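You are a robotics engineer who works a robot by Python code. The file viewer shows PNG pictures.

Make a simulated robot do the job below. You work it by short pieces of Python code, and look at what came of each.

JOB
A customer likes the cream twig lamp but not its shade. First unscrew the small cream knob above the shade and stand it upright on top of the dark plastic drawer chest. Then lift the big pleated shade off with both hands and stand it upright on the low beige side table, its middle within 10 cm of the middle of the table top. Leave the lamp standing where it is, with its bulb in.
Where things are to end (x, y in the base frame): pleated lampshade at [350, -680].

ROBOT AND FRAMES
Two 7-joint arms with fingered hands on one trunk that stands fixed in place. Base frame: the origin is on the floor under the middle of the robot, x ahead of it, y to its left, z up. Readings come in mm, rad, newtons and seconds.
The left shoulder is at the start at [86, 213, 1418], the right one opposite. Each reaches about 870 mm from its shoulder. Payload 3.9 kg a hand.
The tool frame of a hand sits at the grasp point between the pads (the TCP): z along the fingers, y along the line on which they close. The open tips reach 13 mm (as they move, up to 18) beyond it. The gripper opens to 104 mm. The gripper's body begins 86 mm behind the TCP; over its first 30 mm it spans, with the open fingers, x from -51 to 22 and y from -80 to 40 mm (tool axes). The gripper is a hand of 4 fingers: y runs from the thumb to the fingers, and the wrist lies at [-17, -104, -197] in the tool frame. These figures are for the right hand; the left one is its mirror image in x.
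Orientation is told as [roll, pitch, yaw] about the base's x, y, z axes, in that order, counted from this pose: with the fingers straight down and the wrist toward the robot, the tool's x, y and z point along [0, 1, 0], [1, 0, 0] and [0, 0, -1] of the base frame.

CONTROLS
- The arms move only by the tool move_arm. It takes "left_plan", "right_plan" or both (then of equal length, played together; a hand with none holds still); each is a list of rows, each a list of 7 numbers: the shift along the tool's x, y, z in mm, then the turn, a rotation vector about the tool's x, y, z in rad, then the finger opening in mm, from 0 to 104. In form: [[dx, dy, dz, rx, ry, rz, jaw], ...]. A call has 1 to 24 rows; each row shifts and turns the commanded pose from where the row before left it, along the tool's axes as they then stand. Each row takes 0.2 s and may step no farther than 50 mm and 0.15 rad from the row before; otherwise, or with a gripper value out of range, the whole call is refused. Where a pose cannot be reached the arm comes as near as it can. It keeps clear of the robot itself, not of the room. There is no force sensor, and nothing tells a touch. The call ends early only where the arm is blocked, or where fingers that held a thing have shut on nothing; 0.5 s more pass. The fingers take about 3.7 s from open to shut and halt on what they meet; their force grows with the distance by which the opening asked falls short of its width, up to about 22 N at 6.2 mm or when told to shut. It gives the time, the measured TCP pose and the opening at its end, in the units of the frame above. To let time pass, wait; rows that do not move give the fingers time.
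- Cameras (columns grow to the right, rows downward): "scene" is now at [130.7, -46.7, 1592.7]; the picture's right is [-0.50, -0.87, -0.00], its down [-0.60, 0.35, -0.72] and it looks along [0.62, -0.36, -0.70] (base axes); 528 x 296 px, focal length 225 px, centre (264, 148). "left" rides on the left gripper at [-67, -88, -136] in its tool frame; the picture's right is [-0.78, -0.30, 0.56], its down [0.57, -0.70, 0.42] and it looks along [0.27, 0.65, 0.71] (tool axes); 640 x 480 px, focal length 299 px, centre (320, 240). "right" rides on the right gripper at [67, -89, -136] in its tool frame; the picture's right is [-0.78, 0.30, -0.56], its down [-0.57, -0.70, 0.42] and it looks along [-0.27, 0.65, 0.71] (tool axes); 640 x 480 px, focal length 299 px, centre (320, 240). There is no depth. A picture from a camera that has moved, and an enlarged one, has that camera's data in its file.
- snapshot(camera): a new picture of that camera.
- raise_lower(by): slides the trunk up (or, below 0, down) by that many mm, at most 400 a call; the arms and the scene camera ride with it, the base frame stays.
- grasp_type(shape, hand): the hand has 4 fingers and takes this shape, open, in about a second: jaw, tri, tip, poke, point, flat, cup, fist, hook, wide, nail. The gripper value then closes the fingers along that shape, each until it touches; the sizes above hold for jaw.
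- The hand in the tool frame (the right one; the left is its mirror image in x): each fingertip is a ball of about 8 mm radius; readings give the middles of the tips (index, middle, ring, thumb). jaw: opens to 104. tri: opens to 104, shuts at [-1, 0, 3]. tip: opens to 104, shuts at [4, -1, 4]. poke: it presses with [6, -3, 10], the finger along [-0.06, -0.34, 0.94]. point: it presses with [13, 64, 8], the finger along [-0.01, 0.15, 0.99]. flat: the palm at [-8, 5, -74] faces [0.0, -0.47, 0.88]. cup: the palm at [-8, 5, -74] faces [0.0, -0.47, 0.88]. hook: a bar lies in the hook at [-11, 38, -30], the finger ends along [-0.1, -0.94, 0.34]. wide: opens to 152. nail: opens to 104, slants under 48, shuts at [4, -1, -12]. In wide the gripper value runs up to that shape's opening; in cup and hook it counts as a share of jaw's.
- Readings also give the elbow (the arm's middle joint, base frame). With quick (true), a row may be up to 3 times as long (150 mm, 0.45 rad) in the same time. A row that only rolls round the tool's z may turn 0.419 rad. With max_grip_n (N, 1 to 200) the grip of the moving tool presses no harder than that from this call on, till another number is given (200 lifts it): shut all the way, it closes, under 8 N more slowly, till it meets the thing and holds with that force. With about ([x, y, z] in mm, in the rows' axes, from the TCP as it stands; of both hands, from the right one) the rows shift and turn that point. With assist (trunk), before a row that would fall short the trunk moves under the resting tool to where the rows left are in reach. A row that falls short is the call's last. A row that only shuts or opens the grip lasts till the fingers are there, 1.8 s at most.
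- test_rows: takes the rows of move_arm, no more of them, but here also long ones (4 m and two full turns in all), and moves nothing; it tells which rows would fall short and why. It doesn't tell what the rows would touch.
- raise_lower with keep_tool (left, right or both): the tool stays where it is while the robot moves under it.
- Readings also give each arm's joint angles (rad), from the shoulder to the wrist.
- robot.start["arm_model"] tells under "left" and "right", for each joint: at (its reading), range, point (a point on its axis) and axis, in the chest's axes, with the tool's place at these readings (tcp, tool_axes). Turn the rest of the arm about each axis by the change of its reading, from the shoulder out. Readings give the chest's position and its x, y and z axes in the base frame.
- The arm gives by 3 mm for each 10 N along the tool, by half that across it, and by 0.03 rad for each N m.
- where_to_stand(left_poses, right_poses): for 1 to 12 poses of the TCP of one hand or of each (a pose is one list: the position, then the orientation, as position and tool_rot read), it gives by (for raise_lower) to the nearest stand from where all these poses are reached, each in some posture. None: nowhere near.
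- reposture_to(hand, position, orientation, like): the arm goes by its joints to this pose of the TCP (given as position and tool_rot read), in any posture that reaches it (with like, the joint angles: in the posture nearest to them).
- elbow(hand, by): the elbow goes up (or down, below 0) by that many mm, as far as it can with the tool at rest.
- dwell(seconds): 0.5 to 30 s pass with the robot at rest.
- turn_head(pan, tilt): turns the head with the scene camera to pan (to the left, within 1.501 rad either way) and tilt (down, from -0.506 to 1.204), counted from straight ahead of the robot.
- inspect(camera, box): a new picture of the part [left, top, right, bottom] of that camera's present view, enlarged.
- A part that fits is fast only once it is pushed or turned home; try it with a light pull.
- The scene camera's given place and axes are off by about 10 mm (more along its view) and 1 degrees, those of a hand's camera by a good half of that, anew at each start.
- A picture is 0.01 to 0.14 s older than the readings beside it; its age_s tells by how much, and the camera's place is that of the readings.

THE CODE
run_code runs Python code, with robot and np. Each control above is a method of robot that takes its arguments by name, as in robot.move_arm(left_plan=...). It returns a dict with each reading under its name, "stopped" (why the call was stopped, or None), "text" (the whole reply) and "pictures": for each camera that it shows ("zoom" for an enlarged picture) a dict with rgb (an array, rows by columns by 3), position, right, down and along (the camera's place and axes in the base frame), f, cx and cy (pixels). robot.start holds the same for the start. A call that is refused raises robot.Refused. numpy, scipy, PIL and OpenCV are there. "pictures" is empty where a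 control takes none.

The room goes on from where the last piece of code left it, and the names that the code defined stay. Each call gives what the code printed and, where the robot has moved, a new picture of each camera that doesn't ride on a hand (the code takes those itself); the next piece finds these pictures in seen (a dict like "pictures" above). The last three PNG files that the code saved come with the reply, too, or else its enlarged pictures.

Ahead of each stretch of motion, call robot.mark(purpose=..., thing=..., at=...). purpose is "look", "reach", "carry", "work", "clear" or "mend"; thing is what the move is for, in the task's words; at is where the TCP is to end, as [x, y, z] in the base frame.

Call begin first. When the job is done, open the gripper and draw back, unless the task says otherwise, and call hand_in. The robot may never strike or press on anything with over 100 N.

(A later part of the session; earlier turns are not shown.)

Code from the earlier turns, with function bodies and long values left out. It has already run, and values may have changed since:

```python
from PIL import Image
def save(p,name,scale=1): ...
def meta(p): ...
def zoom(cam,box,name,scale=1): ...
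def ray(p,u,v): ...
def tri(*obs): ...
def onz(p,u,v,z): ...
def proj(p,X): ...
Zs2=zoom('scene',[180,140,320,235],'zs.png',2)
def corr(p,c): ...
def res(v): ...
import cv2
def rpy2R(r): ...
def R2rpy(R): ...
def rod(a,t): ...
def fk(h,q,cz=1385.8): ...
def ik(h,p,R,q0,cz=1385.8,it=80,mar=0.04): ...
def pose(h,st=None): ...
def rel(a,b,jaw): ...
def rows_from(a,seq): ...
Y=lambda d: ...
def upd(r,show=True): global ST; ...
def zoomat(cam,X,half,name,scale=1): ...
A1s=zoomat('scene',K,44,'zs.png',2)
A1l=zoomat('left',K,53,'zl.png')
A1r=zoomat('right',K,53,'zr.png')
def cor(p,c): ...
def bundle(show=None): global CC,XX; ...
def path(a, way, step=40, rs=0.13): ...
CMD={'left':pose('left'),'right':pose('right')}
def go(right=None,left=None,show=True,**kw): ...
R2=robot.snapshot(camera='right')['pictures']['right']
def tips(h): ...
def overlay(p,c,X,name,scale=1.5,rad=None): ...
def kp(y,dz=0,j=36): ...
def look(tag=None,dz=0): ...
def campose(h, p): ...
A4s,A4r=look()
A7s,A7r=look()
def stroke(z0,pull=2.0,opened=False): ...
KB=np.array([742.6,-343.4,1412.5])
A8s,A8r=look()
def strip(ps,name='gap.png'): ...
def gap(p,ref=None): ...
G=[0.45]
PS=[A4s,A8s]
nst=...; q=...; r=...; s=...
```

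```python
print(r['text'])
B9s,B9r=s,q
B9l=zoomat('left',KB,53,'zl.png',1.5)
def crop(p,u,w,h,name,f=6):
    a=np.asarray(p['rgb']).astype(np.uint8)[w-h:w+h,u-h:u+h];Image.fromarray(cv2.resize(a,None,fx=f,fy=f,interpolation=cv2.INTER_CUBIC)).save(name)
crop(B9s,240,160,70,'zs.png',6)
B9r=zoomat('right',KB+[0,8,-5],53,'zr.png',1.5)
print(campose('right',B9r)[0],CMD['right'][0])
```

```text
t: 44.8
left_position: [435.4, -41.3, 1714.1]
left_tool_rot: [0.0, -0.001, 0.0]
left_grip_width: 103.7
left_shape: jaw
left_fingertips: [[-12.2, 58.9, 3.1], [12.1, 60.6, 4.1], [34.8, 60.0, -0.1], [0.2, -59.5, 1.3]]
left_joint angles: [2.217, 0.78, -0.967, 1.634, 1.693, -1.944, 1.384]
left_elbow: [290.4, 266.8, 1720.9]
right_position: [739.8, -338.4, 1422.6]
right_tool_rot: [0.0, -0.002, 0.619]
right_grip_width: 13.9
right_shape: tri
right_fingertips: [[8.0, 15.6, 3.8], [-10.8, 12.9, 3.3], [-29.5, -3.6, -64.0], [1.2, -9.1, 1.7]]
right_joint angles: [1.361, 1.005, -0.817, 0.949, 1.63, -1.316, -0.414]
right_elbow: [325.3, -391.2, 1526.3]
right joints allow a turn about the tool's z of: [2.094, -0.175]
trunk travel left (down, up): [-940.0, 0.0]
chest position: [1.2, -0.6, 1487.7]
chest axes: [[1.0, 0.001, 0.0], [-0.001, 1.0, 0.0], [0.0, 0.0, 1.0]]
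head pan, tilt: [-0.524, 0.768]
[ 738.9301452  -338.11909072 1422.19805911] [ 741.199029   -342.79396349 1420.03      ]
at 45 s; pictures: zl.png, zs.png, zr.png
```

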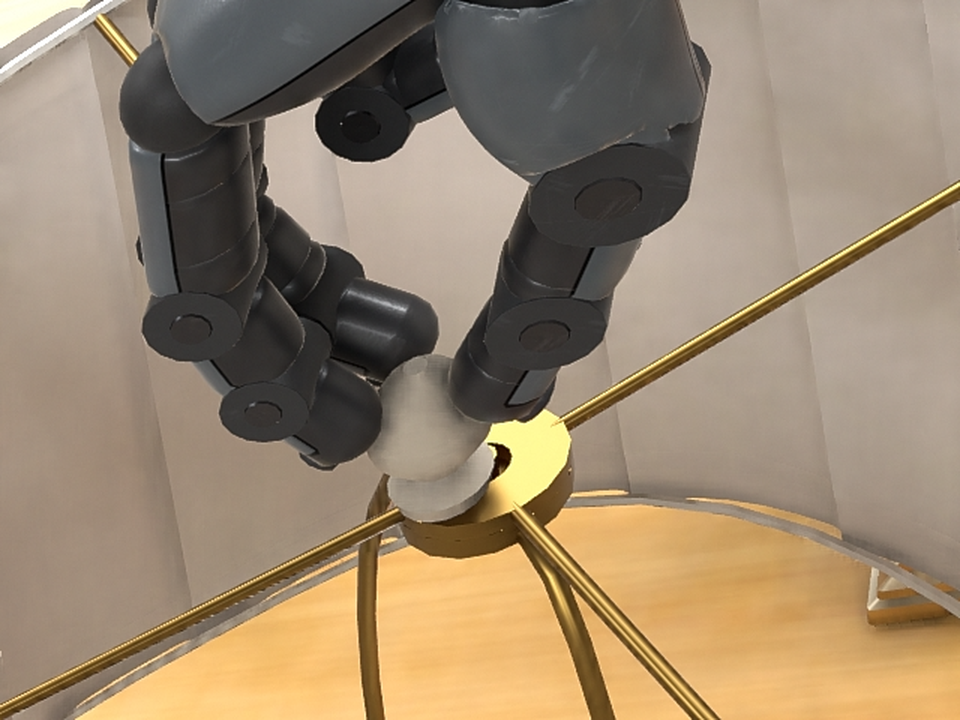

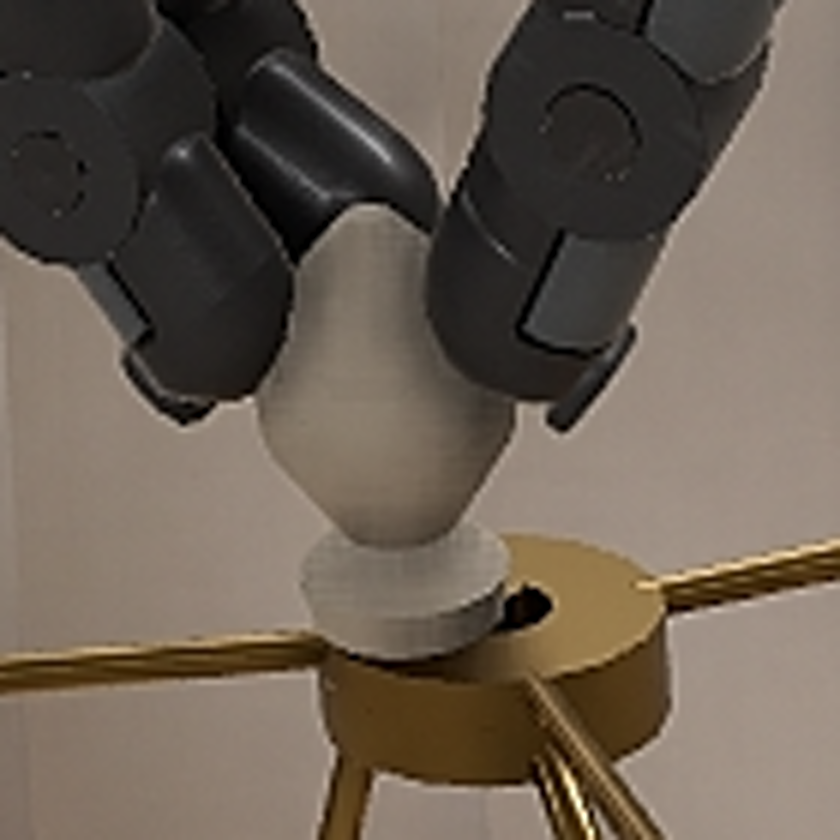

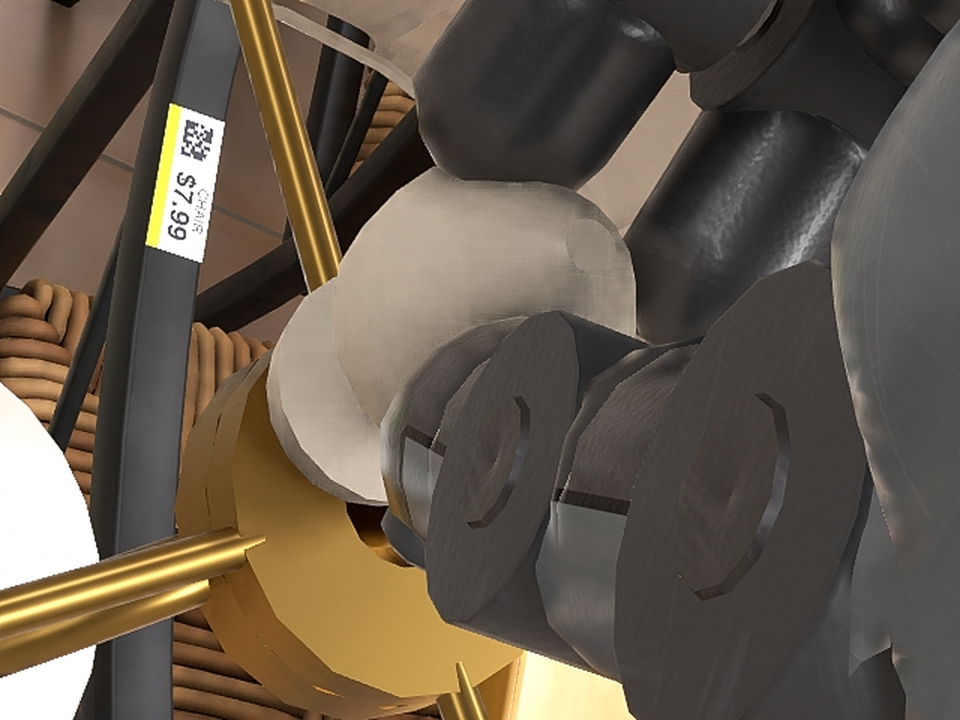

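```python
def T(*o): return tri(*[(cor(p,CC[c]),u,w) for c,p,u,w in o])
sc=lambda u,w:('s',B9s,170+u/6,90+w/6)
tip9=T(sc(370,208),('l',B9l,416/1.5,363/1.5),('r',B9r,594/1.5,246/1.5))
hub9=T(sc(492,607),('l',B9l,483/1.5,467/1.5),('r',B9r,400/1.5,497/1.5))
ft9=T(sc(402,575),('l',B9l,440/1.5,476/1.5),('r',B9r,375/1.5,383/1.5))
print(tip9,hub9,ft9);print(tip9[0]-hub9[0],ft9[0]-hub9[0]);print(tips('right')-tip9[0])
print(T(('s',A1s,513/2,251/2),('l',A1l,321.5,226),('r',A1r,325.5,233))[0]-T(('s',A1s,522/2,396/2),('l',A1l,339,320),('r',A1r,271,315))[0])
```

```text
(array([ 741.9, -333.6, 1426.6]), [0.4, 0.8, 0.7]) (array([ 743. , -342.8, 1390.9]), [0.4, 0.8, 0.5]) (array([ 742.6, -334.5, 1395.8]), [0.3, 0.8, 0.7])
[-1.1  9.2 35.7] [-0.4  8.3  4.9]
[[  5.96995826  10.77151172  -7.76879242]
 [ 14.67826332  -6.10749284  -7.27419342]
 [ 11.98022172 -30.98960263  59.992672  ]
 [-10.20505888  -9.10067681  -5.71819659]]
[ 0.   0.  36.6]
at 45 s; pictures: none, as the robot has not moved
```

```python
p0,Rk=CMD['right']
robot.mark(purpose='mend',thing='small cream knob',at=(p0+[0,-4,-4]).tolist())
r=go(right=[(p0+[0.1,-1.5,-0.1],Rk,8),(p0+[0.2,-3.2,-0.2],Rk,8),(p0+[0.3,-5,-0.3],Rk,8)]);print(r['right_fingertips'])
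def look3():
    s=zoomat('scene',KB,44,None);l=zoomat('left',KB,53,'zl.png',1.5);crop(s,240,160,70,'zs.png',6);q=zoomat('right',KB+[0,4,-5],53,'zr.png',1.5);return s,l,q
B10s,B10l,B10r=look3()
```

```text
{'stopped': None, 't': 45.9, 'left_position': [435.1, -42.1, 1713.1], 'left_tool_rot': [0.0, -0.001, 0.0], 'left_grip_width': 103.7, 'right_position': [736.9, -344.7, 1423.1], 'right_tool_rot': [0.002, 0.001, 0.617], 'right_grip_width': 12.8, 'chest position': [-0.4, 0.1, 1487.7]}
right err [-4.6  3.1  3.4] [0.001 0.002 0.006]
[[8.0, 15.6, 3.8], [-10.8, 12.9, 3.3], [-29.5, -3.6, -64.0], [0.1, -9.9, 1.4]]
at 46 s; pictures: scene, zl.png, zs.png, zr.png
```

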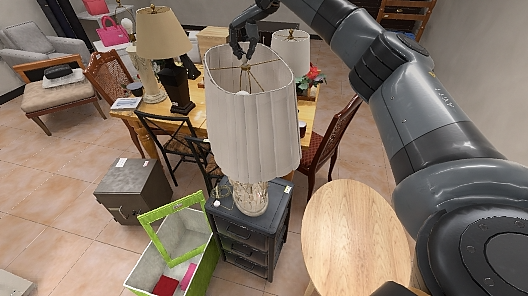

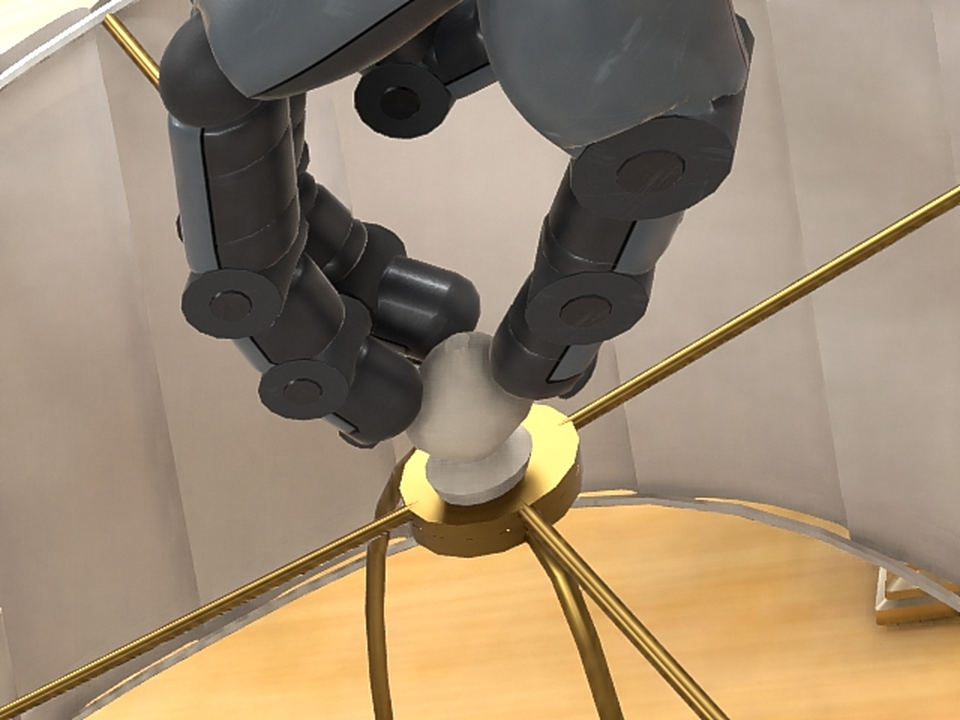

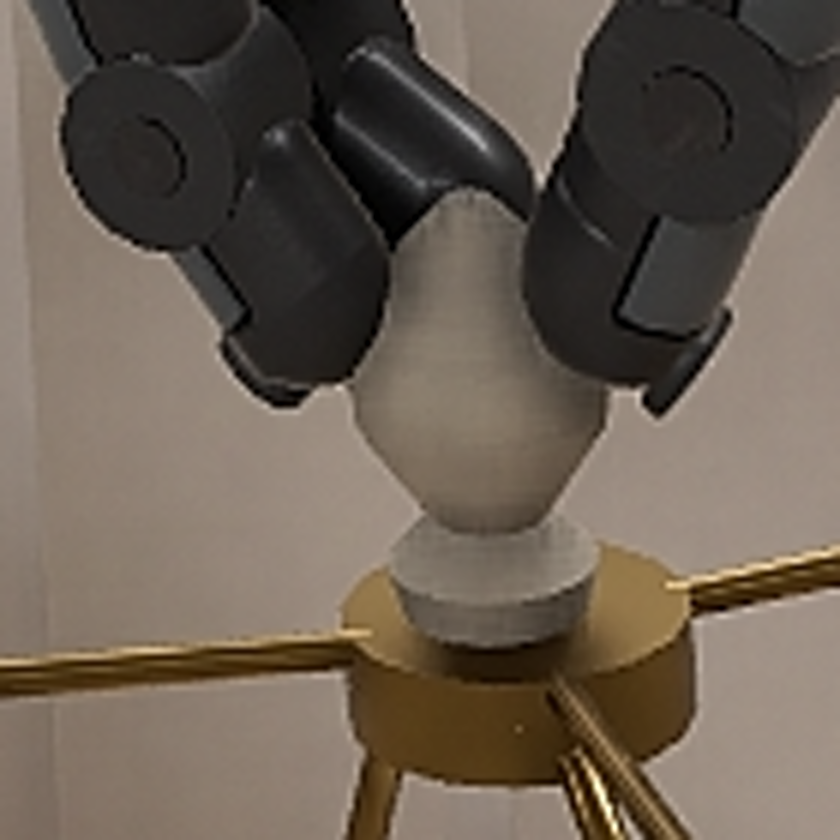

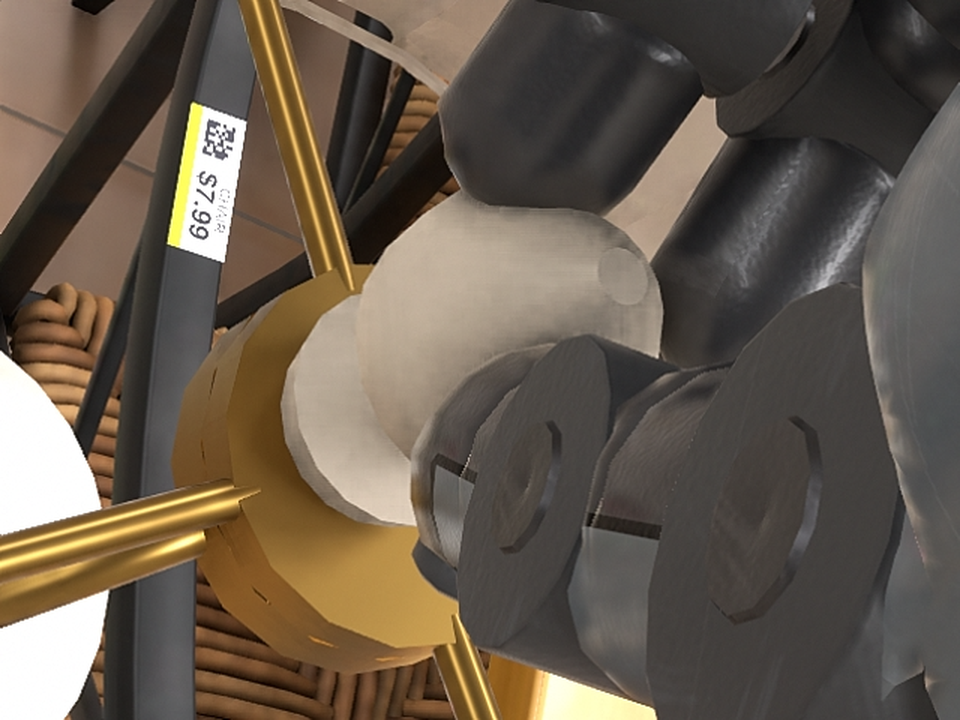

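```python
def unz(p,u,w): return np.array([(u-p['cx'])/p['f'],(w-p['cy'])/p['f']])
def warp(p,c,f=2400,n=700):
    M=np.array([[f/p['f'],0,n/2-f*(p['cx']/p['f']+c[0])],[0,f/p['f'],n/2-f*(p['cy']/p['f']+c[1])]])
    return cv2.warpAffine(np.asarray(p['rgb']).astype(np.uint8),M,(n,n),flags=cv2.INTER_CUBIC)
c0=unz(B9r,480/1.5,300/1.5)
print((unz(B10r,622/1.5,276/1.5)-unz(B9r,594/1.5,246/1.5))*165)
a=warp(B9r,c0);b=warp(B10r,c0)
g=lambda x:cv2.cvtColor(x,cv2.COLOR_RGB2GRAY)
Image.fromarray(np.dstack([g(a),g(b),g(b)])).save('cmp.png')
sc=lambda u,w:('s',B10s,170+u/6,90+w/6)
tip10=T(sc(466,193),('l',B10l,459/1.5,340/1.5),('r',B10r,622/1.5,276/1.5))
hub10=T(sc(517,607),('l',B10l,490/1.5,463/1.5),('r',B10r,397/1.5,448/1.5))
ft10=T(sc(494,557),('l',B10l,479/1.5,458/1.5),('r',B10r,395/1.5,405/1.5))
print(tip10,hub10,ft10);print(tip10[0]-hub10[0],ft10[0]-hub10[0]);print(tips('right')-tip10[0])
x,Rr=campose('right',B10r);print(x,Rr.T@(tip10[0]-x))
x,Rr=campose('right',B9r);print(x,Rr.T@(tip9[0]-x))
```

```text
[0.00257163 0.49443776]
(array([ 742.1, -340.2, 1426.3]), [0.5, 0.8, 0.5]) (array([ 744.3, -343.4, 1390.3]), [0.4, 0.6, 0.4]) (array([ 742. , -340.4, 1396. ]), [0.5, 0.8, 0.4])
[-2.2  3.2 36. ] [-2.3  3.   5.7]
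[[  2.8874312   11.05495318  -6.99959052]
 [ 11.56370714  -5.84137538  -6.53449172]
 [  9.05838577 -30.71100951  60.74444007]
 [-13.33523387 -10.14501174  -4.5898965 ]]
[ 738.7938878  -344.41276643 1423.83918674] [ 1.53890284  5.12886616 -2.46167311]
[ 738.9301452  -338.11909072 1422.19805911] [ 1.96637244  5.04380002 -4.39544092]
at 46 s; pictures: cmp.png
```

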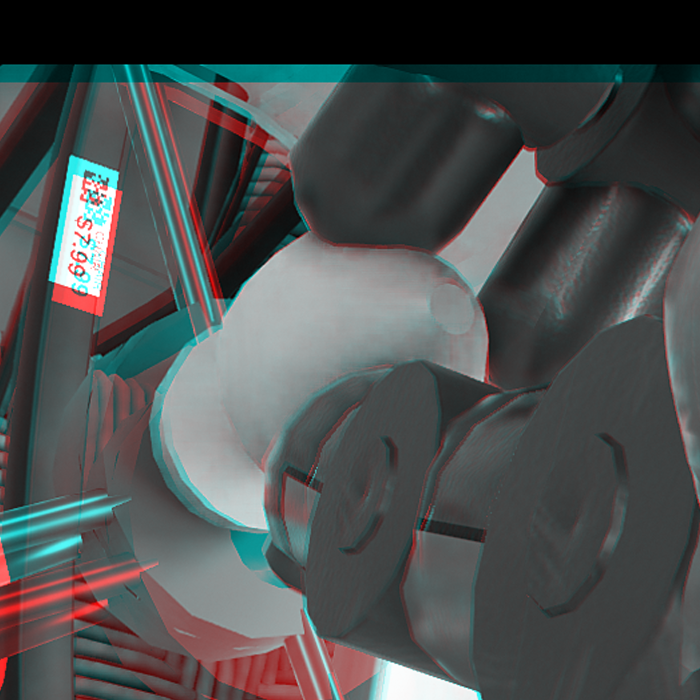

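```python
p0,Rk=CMD['right']
r=go(right=[(p0+[1,-1.5,-0.5],Rk,8),(p0+[1.5,-2,-1.3],Rk,8),(p0+[1.5,-2,-2.2],Rk,8)]);print(r['right_fingertips'])
B11s,B11l,B11r=look3()
```

```text
{'stopped': None, 't': 47.0, 'left_position': [435.0, -39.9, 1714.2], 'left_tool_rot': [0.0, -0.001, 0.0], 'left_grip_width': 103.7, 'right_position': [738.5, -346.4, 1424.3], 'right_tool_rot': [0.001, -0.003, 0.616], 'right_grip_width': 13.3, 'chest position': [-1.0, 0.7, 1486.3]}
right err [-4.5  3.4  6.8] [ 0.003 -0.002  0.005]
[[8.0, 15.6, 3.8], [-10.6, 12.0, 2.6], [-29.9, -4.6, -63.8], [1.0, -11.6, 2.4]]
at 47 s; pictures: scene, zl.png, zs.png, zr.png
```

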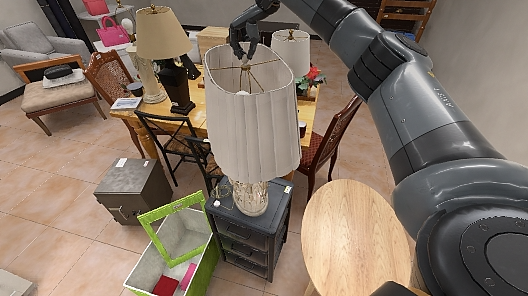

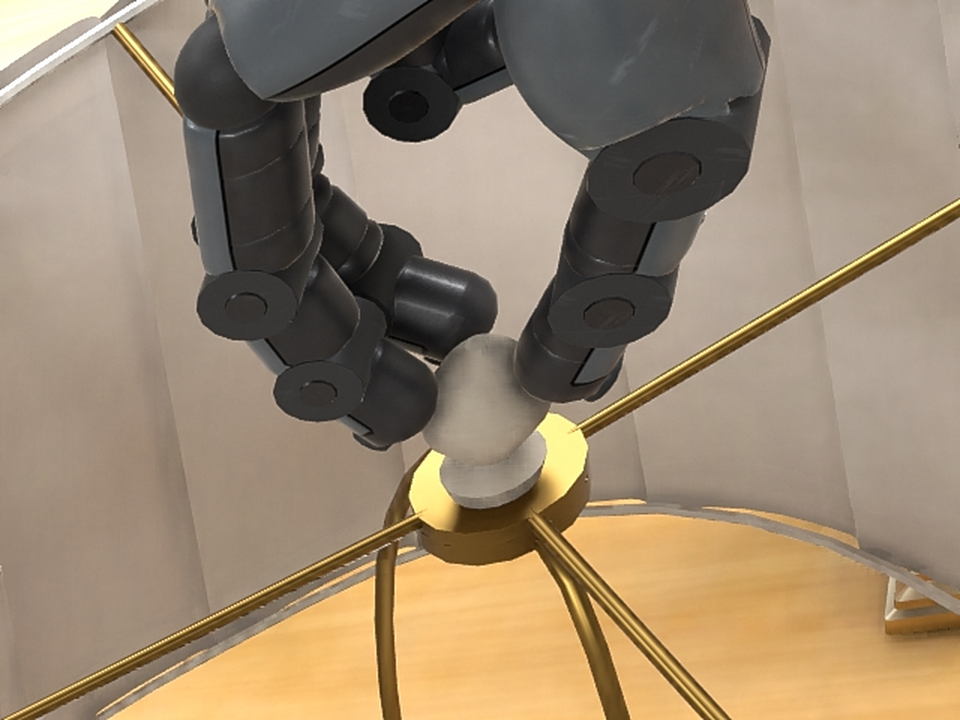

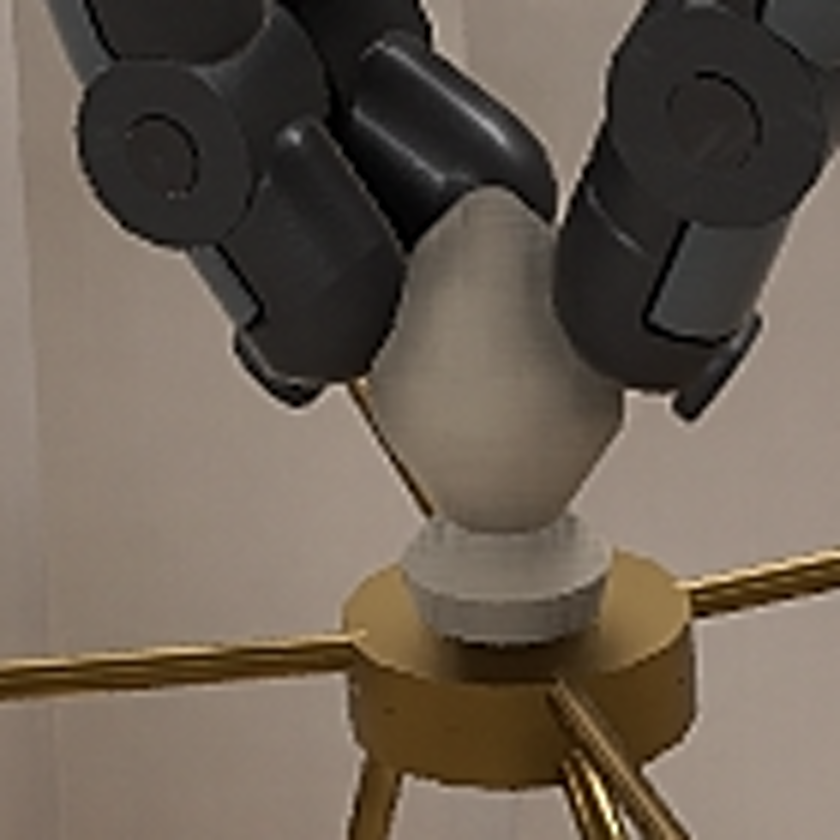

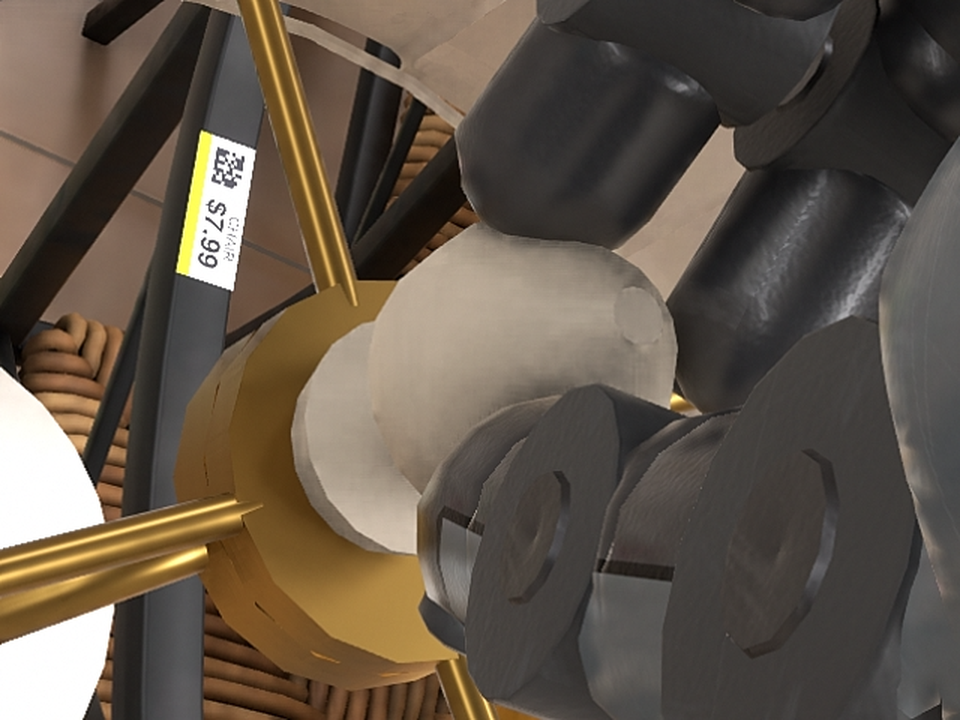

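```python
r=go(right=[(*CMD['right'],28)]);print(r['right_fingertips'])
B12s,B12l,B12r=look3();print(campose('right',B12r)[0])
```

```text
{'stopped': None, 't': 49.1, 'left_position': [435.6, -41.8, 1715.3], 'left_tool_rot': [0.0, -0.001, 0.0], 'left_grip_width': 103.7, 'right_position': [740.5, -349.1, 1418.7], 'right_tool_rot': [0.001, 0.001, 0.615], 'right_grip_width': 29.5, 'chest position': [0.5, -0.3, 1487.3]}
right err [-2.5  0.7  1.2] [0.    0.001 0.004]
[[8.5, 22.0, 3.5], [-11.5, 21.6, 3.2], [-30.2, -7.6, -54.0], [-0.5, -23.3, 1.8]]
[ 740.66605231 -347.59270739 1418.16195446]
at 49 s; pictures: scene, zl.png, zs.png, zr.png
```

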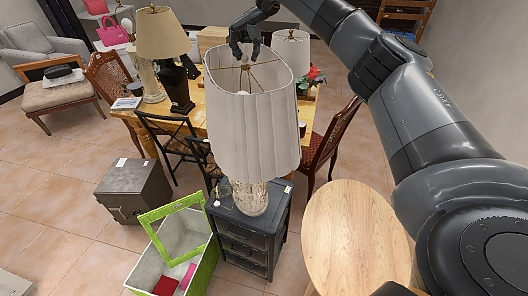

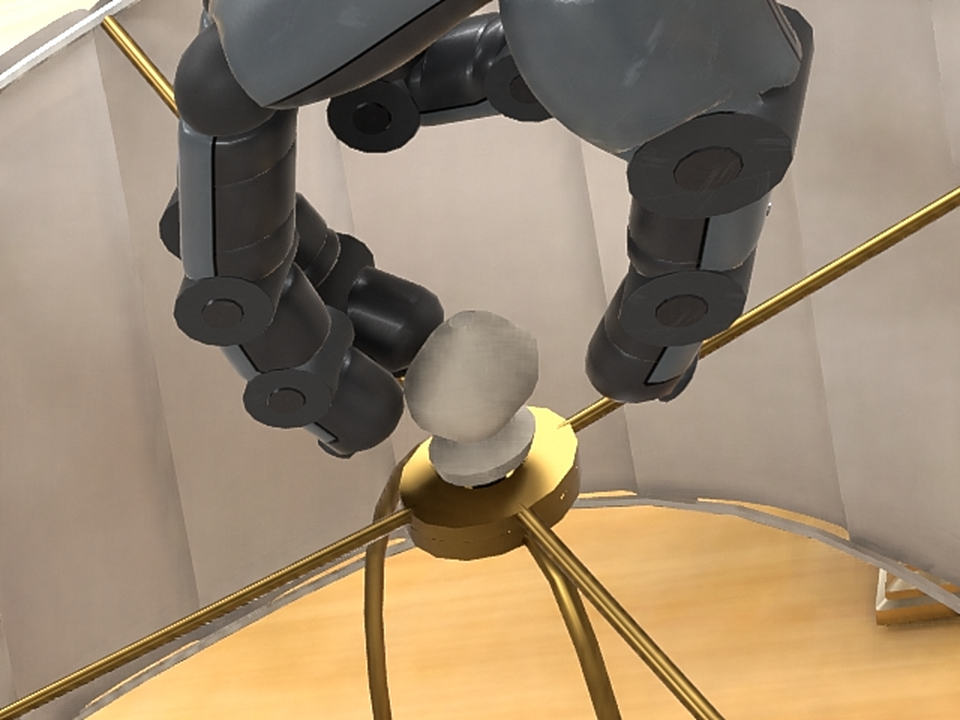

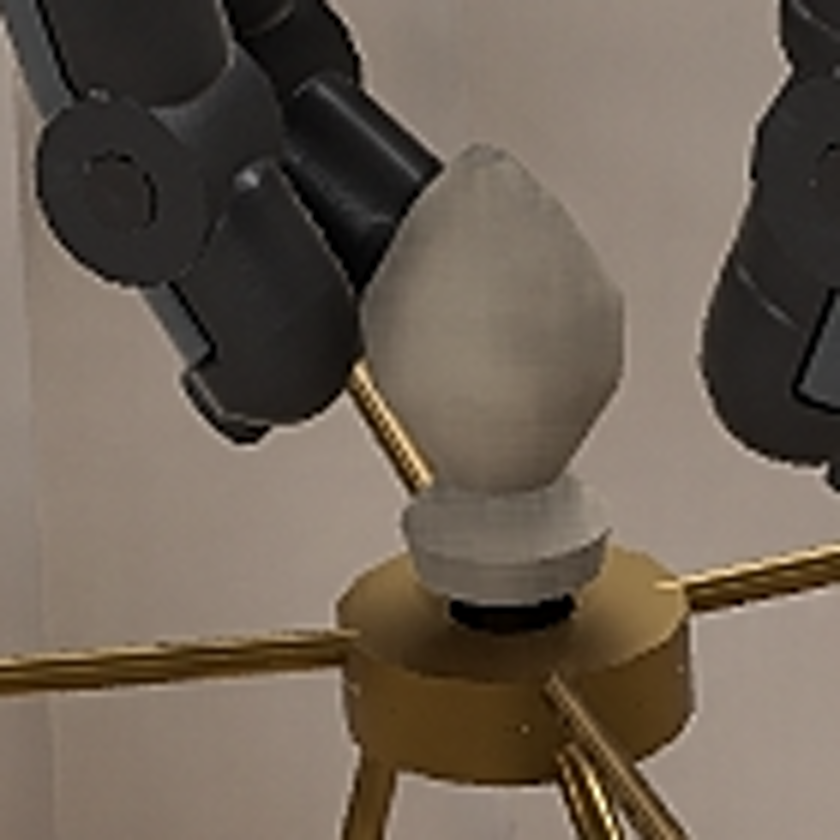

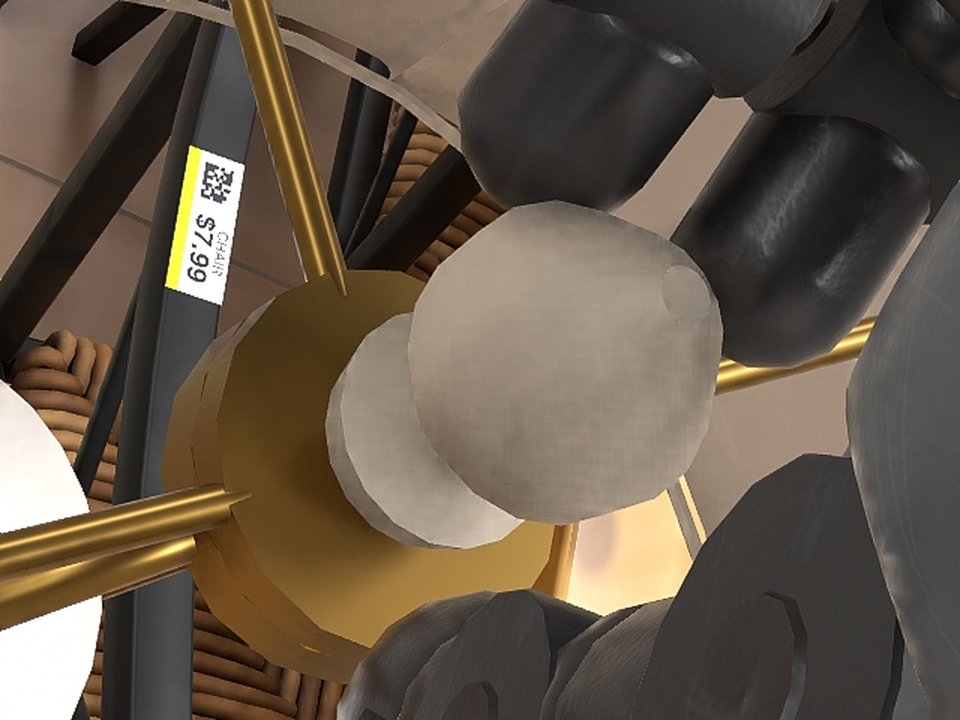

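```python
sc=lambda u,w:('s',B12s,170+u/6,90+w/6)
tip12=T(sc(485,153),('l',B12l,464/1.5,320/1.5),('r',B12r,686/1.5,293/1.5))
hub12=T(sc(512,609),('l',B12l,488/1.5,467/1.5),('r',B12r,391/1.5,455/1.5))
ft12=T(sc(506,520),('l',B12l,482/1.5,439/1.5),('r',B12r,446/1.5,428/1.5))
print(tip12,hub12,ft12);print(tip12[0]-hub12[0],ft12[0]-hub12[0]);print(tips('right')-tip12[0]);print(gap(B12s))
x,Rr=campose('right',B12r);print(x,Rr.T@(tip12[0]-x))
# fingertip balls seen directly
print(T(sc(275,335),('l',B12l,355/1.5,402/1.5),('r',B12r,565/1.5,115/1.5))[0]-tip12[0])
print(T(sc(800,362),('l',B12l,637/1.5,355/1.5))[0]-tip12[0])
strip([PS[3],B12s])
```

```text
(array([ 743.5, -343.2, 1428.4]), [0.4, 1.0, 0.7]) (array([ 743.5, -343.1, 1390.4]), [0.4, 0.8, 0.5]) (array([ 743.9, -343.2, 1397.8]), [0.5, 0.9, 0.5])
[ 0.  -0.1 38. ] [ 0.4 -0.1  7.4]
[[ 10.05999074  13.73649623 -13.2134965 ]
 [ 21.27284799  -2.82983132 -12.93309679]
 [  8.29190039 -34.96439578  44.27734602]
 [-21.74484181 -19.75108199 -11.4771982 ]]
(1.0, [[-0.83, 0.0, 0.79], [0.17, 2.0, 0.98]])
[ 740.66605231 -347.59270739 1418.16195446] [  1.96657491   4.81791564 -10.25015384]
[ 12.   15.2 -15.1]
[-22.3 -16.2 -12.4]
at 49 s; pictures: gap.png
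```

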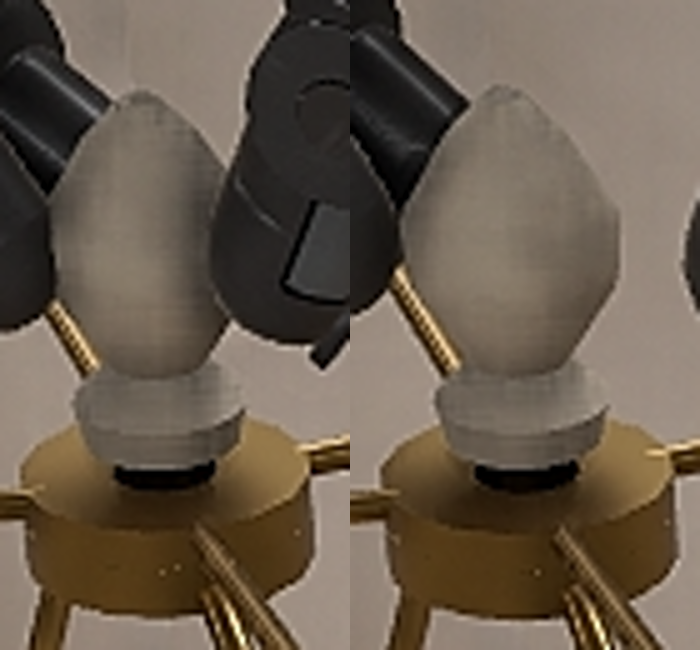

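```python
KB=np.array([743.4,-343.2,1411.4])
CMD['right']=(CMD['right'][0]+[-1.2,0.8,0.5],CMD['right'][1])
r=go(right=[kp(y,dz,28) for y,dz in((31,1),(20,0.5),(7,0),(-6,0),(-16,0),(-20,0))]);print(r['right_fingertips'])
B13s,B13l,B13r=look3();x,Rr=campose('right',B13r);print(x,Rr.T@(tip12[0]-x))
overlay(B13r,'r',[x+Rr@np.array([-1.3,0.8,d]) for d in(-13,1.5,17.5)],'zr.png',1.5,[2,11,8.5])
```

```text
{'stopped': None, 't': 50.8, 'left_position': [435.6, -42.1, 1715.2], 'left_tool_rot': [0.0, -0.001, 0.0], 'left_grip_width': 103.7, 'right_position': [742.1, -339.3, 1415.7], 'right_tool_rot': [0.0, -0.002, -0.353], 'right_grip_width': 29.5, 'chest position': [0.9, -0.5, 1486.0]}
right err [-1.   2.4  0.3] [-0.001 -0.002 -0.004]
[[8.5, 22.0, 3.5], [-11.5, 21.6, 3.2], [-30.2, -7.6, -54.0], [-0.5, -23.3, 1.8]]
[ 741.16368355 -339.97411226 1415.56632951] [ -2.21988171   3.30386282 -12.83399414]
at 51 s; pictures: scene, zl.png, zs.png, zr.png
```

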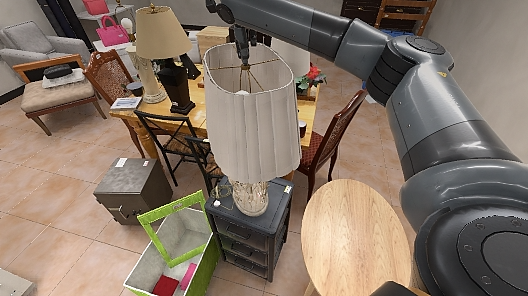

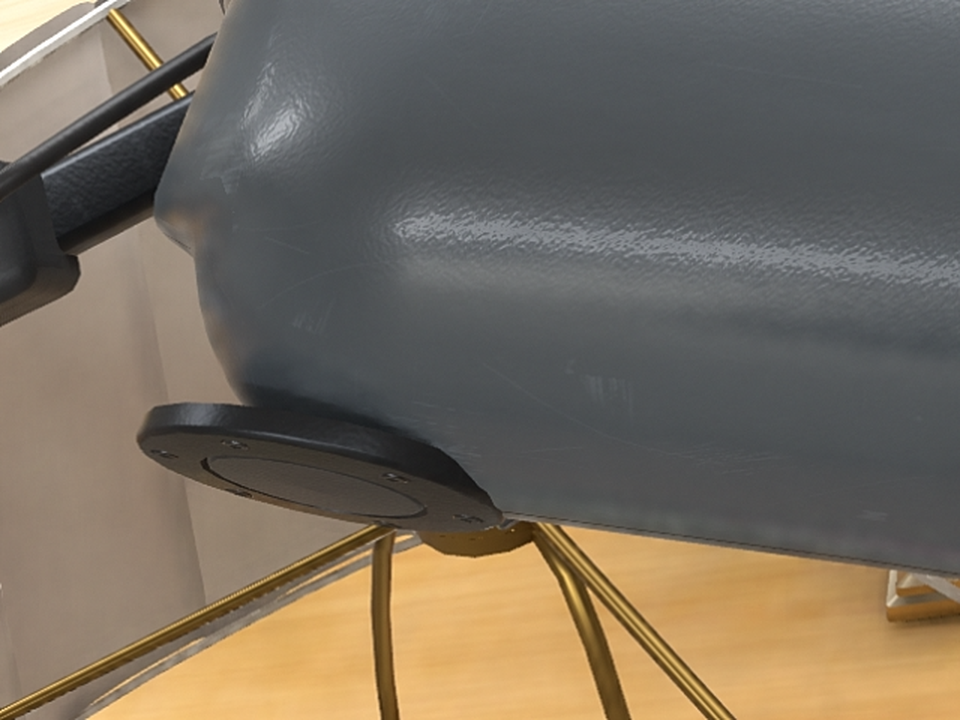

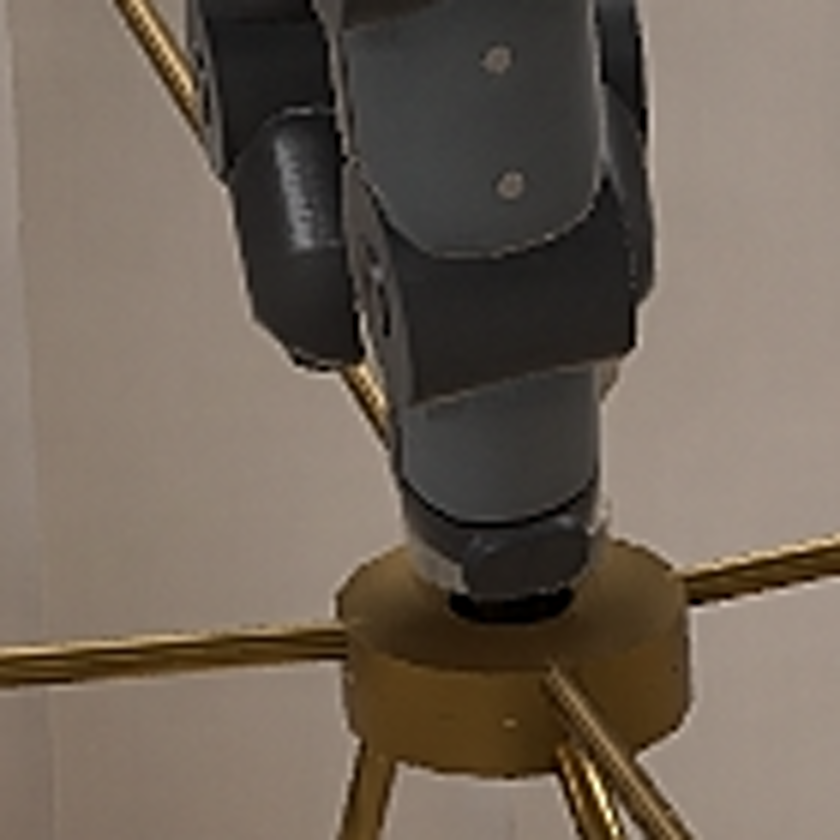

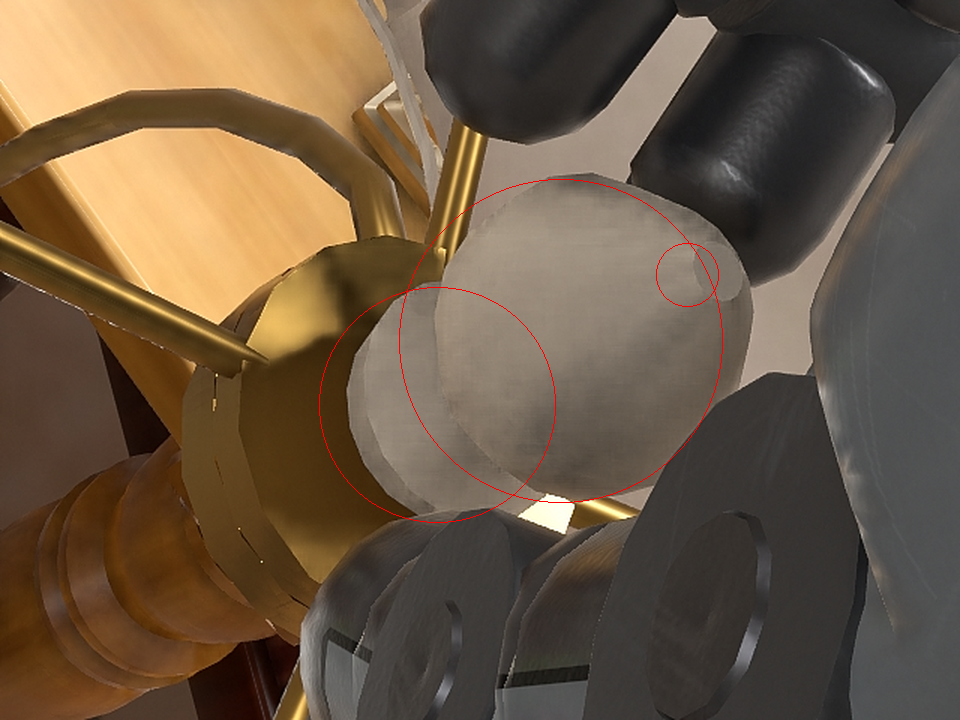

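```python
CMD['right']=(CMD['right'][0]+[-0.9,2.0,0.0],CMD['right'][1])
r=go(right=[kp(-20,0,24),kp(-20,0,8)],max_grip_n=10);print(r['right_fingertips'])
B14r=zoomat('right',KB+[0,4,-5],53,'zr0.png',1.5)
if 14<r['right_grip_width']<22:
    robot.mark(purpose='work',thing='small cream knob',at=kp(25,3)[0].tolist())
    r=go(right=[kp(y,dz,8) for y,dz in((-16,0),(-8,0.2),(1,0.5),(10,1),(18,1.8),(24,2.6),(27,3.2))]);print(r['right_fingertips'])
B15s,B15l,B15r=look3()
```

```text
{'stopped': None, 't': 52.5, 'left_position': [436.1, -41.8, 1715.1], 'left_tool_rot': [0.0, -0.001, 0.0], 'left_grip_width': 103.7, 'right_position': [742.9, -343.1, 1416.7], 'right_tool_rot': [0.0, -0.002, -0.349], 'right_grip_width': 14.1, 'chest position': [1.3, -0.3, 1486.0]}
right err [-0.2 -1.4  1.3] [-0.001 -0.002  0.   ]
[[7.8, 14.0, 3.9], [-10.5, 13.3, 2.5], [-30.6, -6.5, -58.5], [-0.6, -16.8, 1.7]]
{'stopped': None, 't': 54.5, 'left_position': [436.9, -41.8, 1713.6], 'left_tool_rot': [0.0, 0.001, 0.001], 'left_grip_width': 103.7, 'right_position': [742.4, -343.7, 1419.5], 'right_tool_rot': [0.004, -0.003, 0.472], 'right_grip_width': 14.2, 'chest position': [-0.2, -0.0, 1489.3]}
right err [ 0.3 -1.3  0.9] [ 0.005 -0.001  0.001]
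[[7.8, 14.0, 3.9], [-11.2, 14.5, 4.3], [-29.9, -4.3, -64.6], [-1.9, -16.3, 1.9]]
at 55 s; pictures: scene, zl.png, zs.png, zr.png
```

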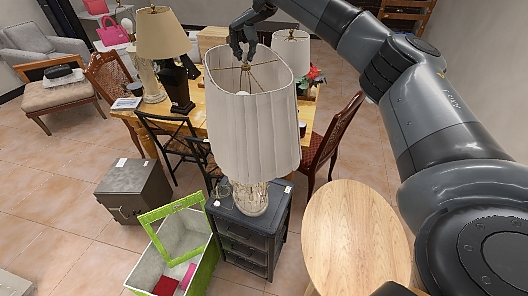

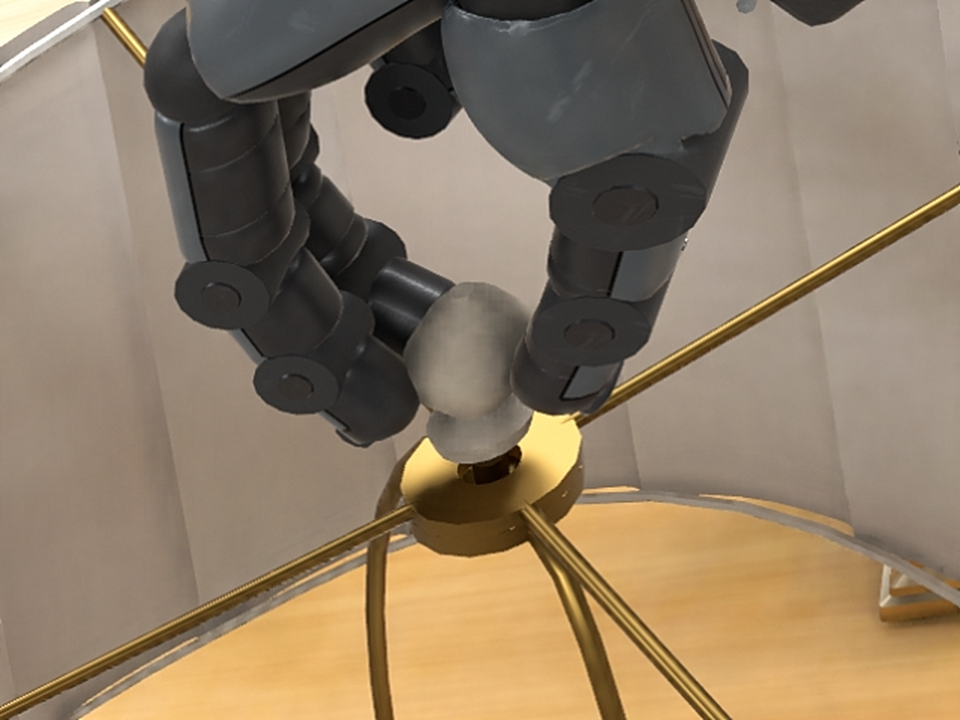

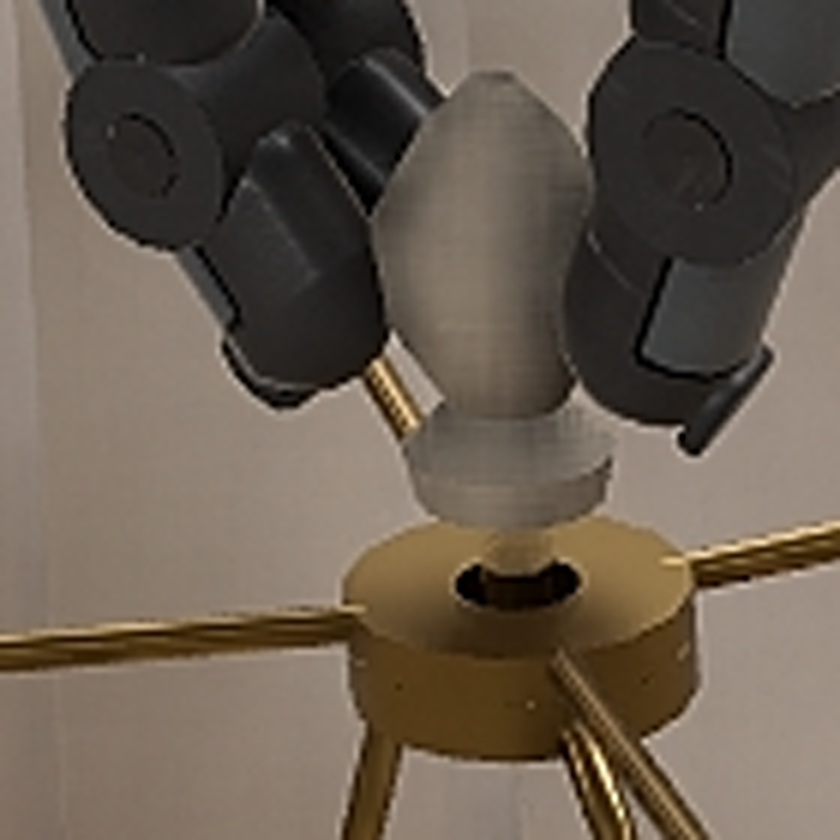

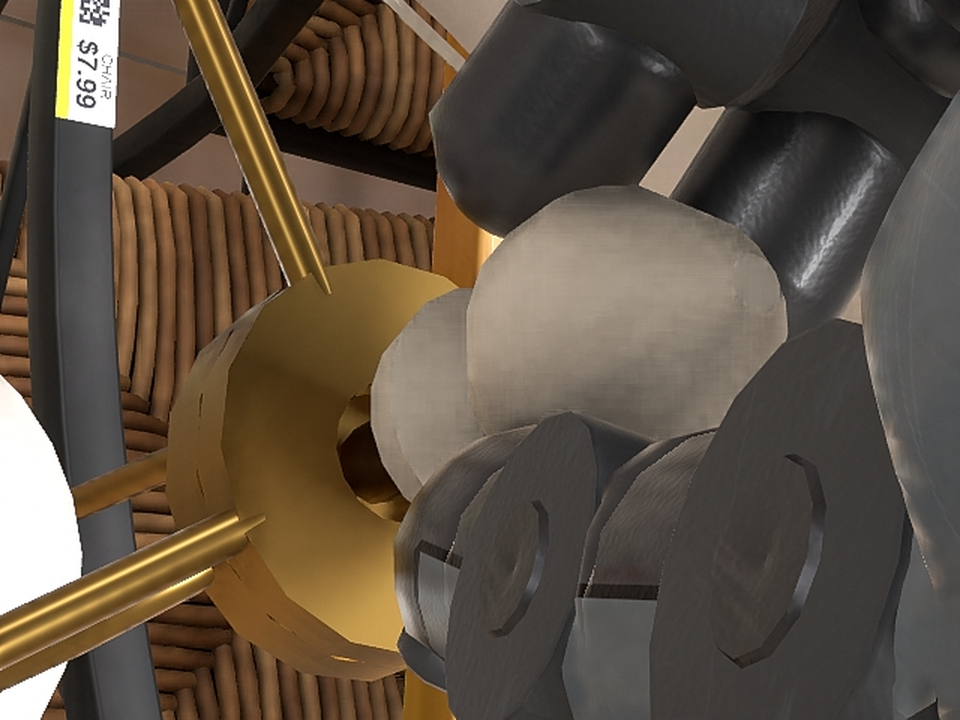

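```python
sc=lambda u,w:('s',B15s,170+u/6,90+w/6)
tip15=T(sc(494,78),('l',B15l,464/1.5,291/1.5),('r',B15r,754/1.5,281/1.5))
ft15=T(sc(509,446),('l',B15l,480/1.5,417/1.5),('r',B15r,496/1.5,405/1.5))
x,Rr=campose('right',B15r);print(tip15,ft15,x,Rr.T@(tip15[0]-x),Rr.T@(ft15[0]-x))
def topdown(p,c,z,x0,x1,y0,y1,s=2):
    q=cor(p,CC[c]);ys,xs=np.meshgrid(np.arange(y1,y0,-1/s),np.arange(x1,x0,-1/s));uv=proj(q,np.dstack([xs,ys,np.full_like(xs,z)])).astype(np.float32)
    im=cv2.remap(np.asarray(p['rgb']).astype(np.uint8),uv[...,0],uv[...,1],cv2.INTER_CUBIC)
    for X in range(int(np.ceil(x0/50)*50),int(x1),50):
        cv2.line(im,(0,int((x1-X)*s)),(im.shape[1],int((x1-X)*s)),(0,200,200),1);cv2.putText(im,str(X),(2,int((x1-X)*s)-2),0,0.45,(255,255,0))
    for Yy in range(int(np.ceil(y0/50)*50),int(y1),50):
        cv2.line(im,(int((y1-Yy)*s),0),(int((y1-Yy)*s),im.shape[0]),(0,200,200),1);cv2.putText(im,str(Yy),(int((y1-Yy)*s)+2,12),0,0.45,(255,255,0))
    return im
Image.fromarray(topdown(Zs2,'s',708,480,900,-580,-80)).save('top.png')
circ=lambda c,r,z,n=48:[np.array([c[0]+r*np.cos(t),c[1]+r*np.sin(t),z]) for t in np.linspace(0,2*np.pi,n,endpoint=False)]
LC=(743,-343)
overlay(Zs2,'s',circ(LC,98,708)+circ(LC,95,830)+circ(LC,100,950),'zs.png',2)
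overlay(R2,'r',circ(LC,98,708,24)+circ(LC,100,1000,24)+circ(LC,30,1260,12)+circ(LC,1,1200,1)+circ(LC,1,1300,1),'zr.png',2)
```

```text
(array([ 745.7, -344.5, 1431.6]), [0.5, 1.0, 0.5]) (array([ 745.4, -343.6, 1401.3]), [0.6, 1.2, 0.7]) [ 742.28767487 -342.4402075  1419.22048809] [ -3.35638008   2.14879698 -12.37918286] [-2.47937544  2.19454612 17.92260798]
at 55 s; pictures: top.png, zs.png, zr.png
```

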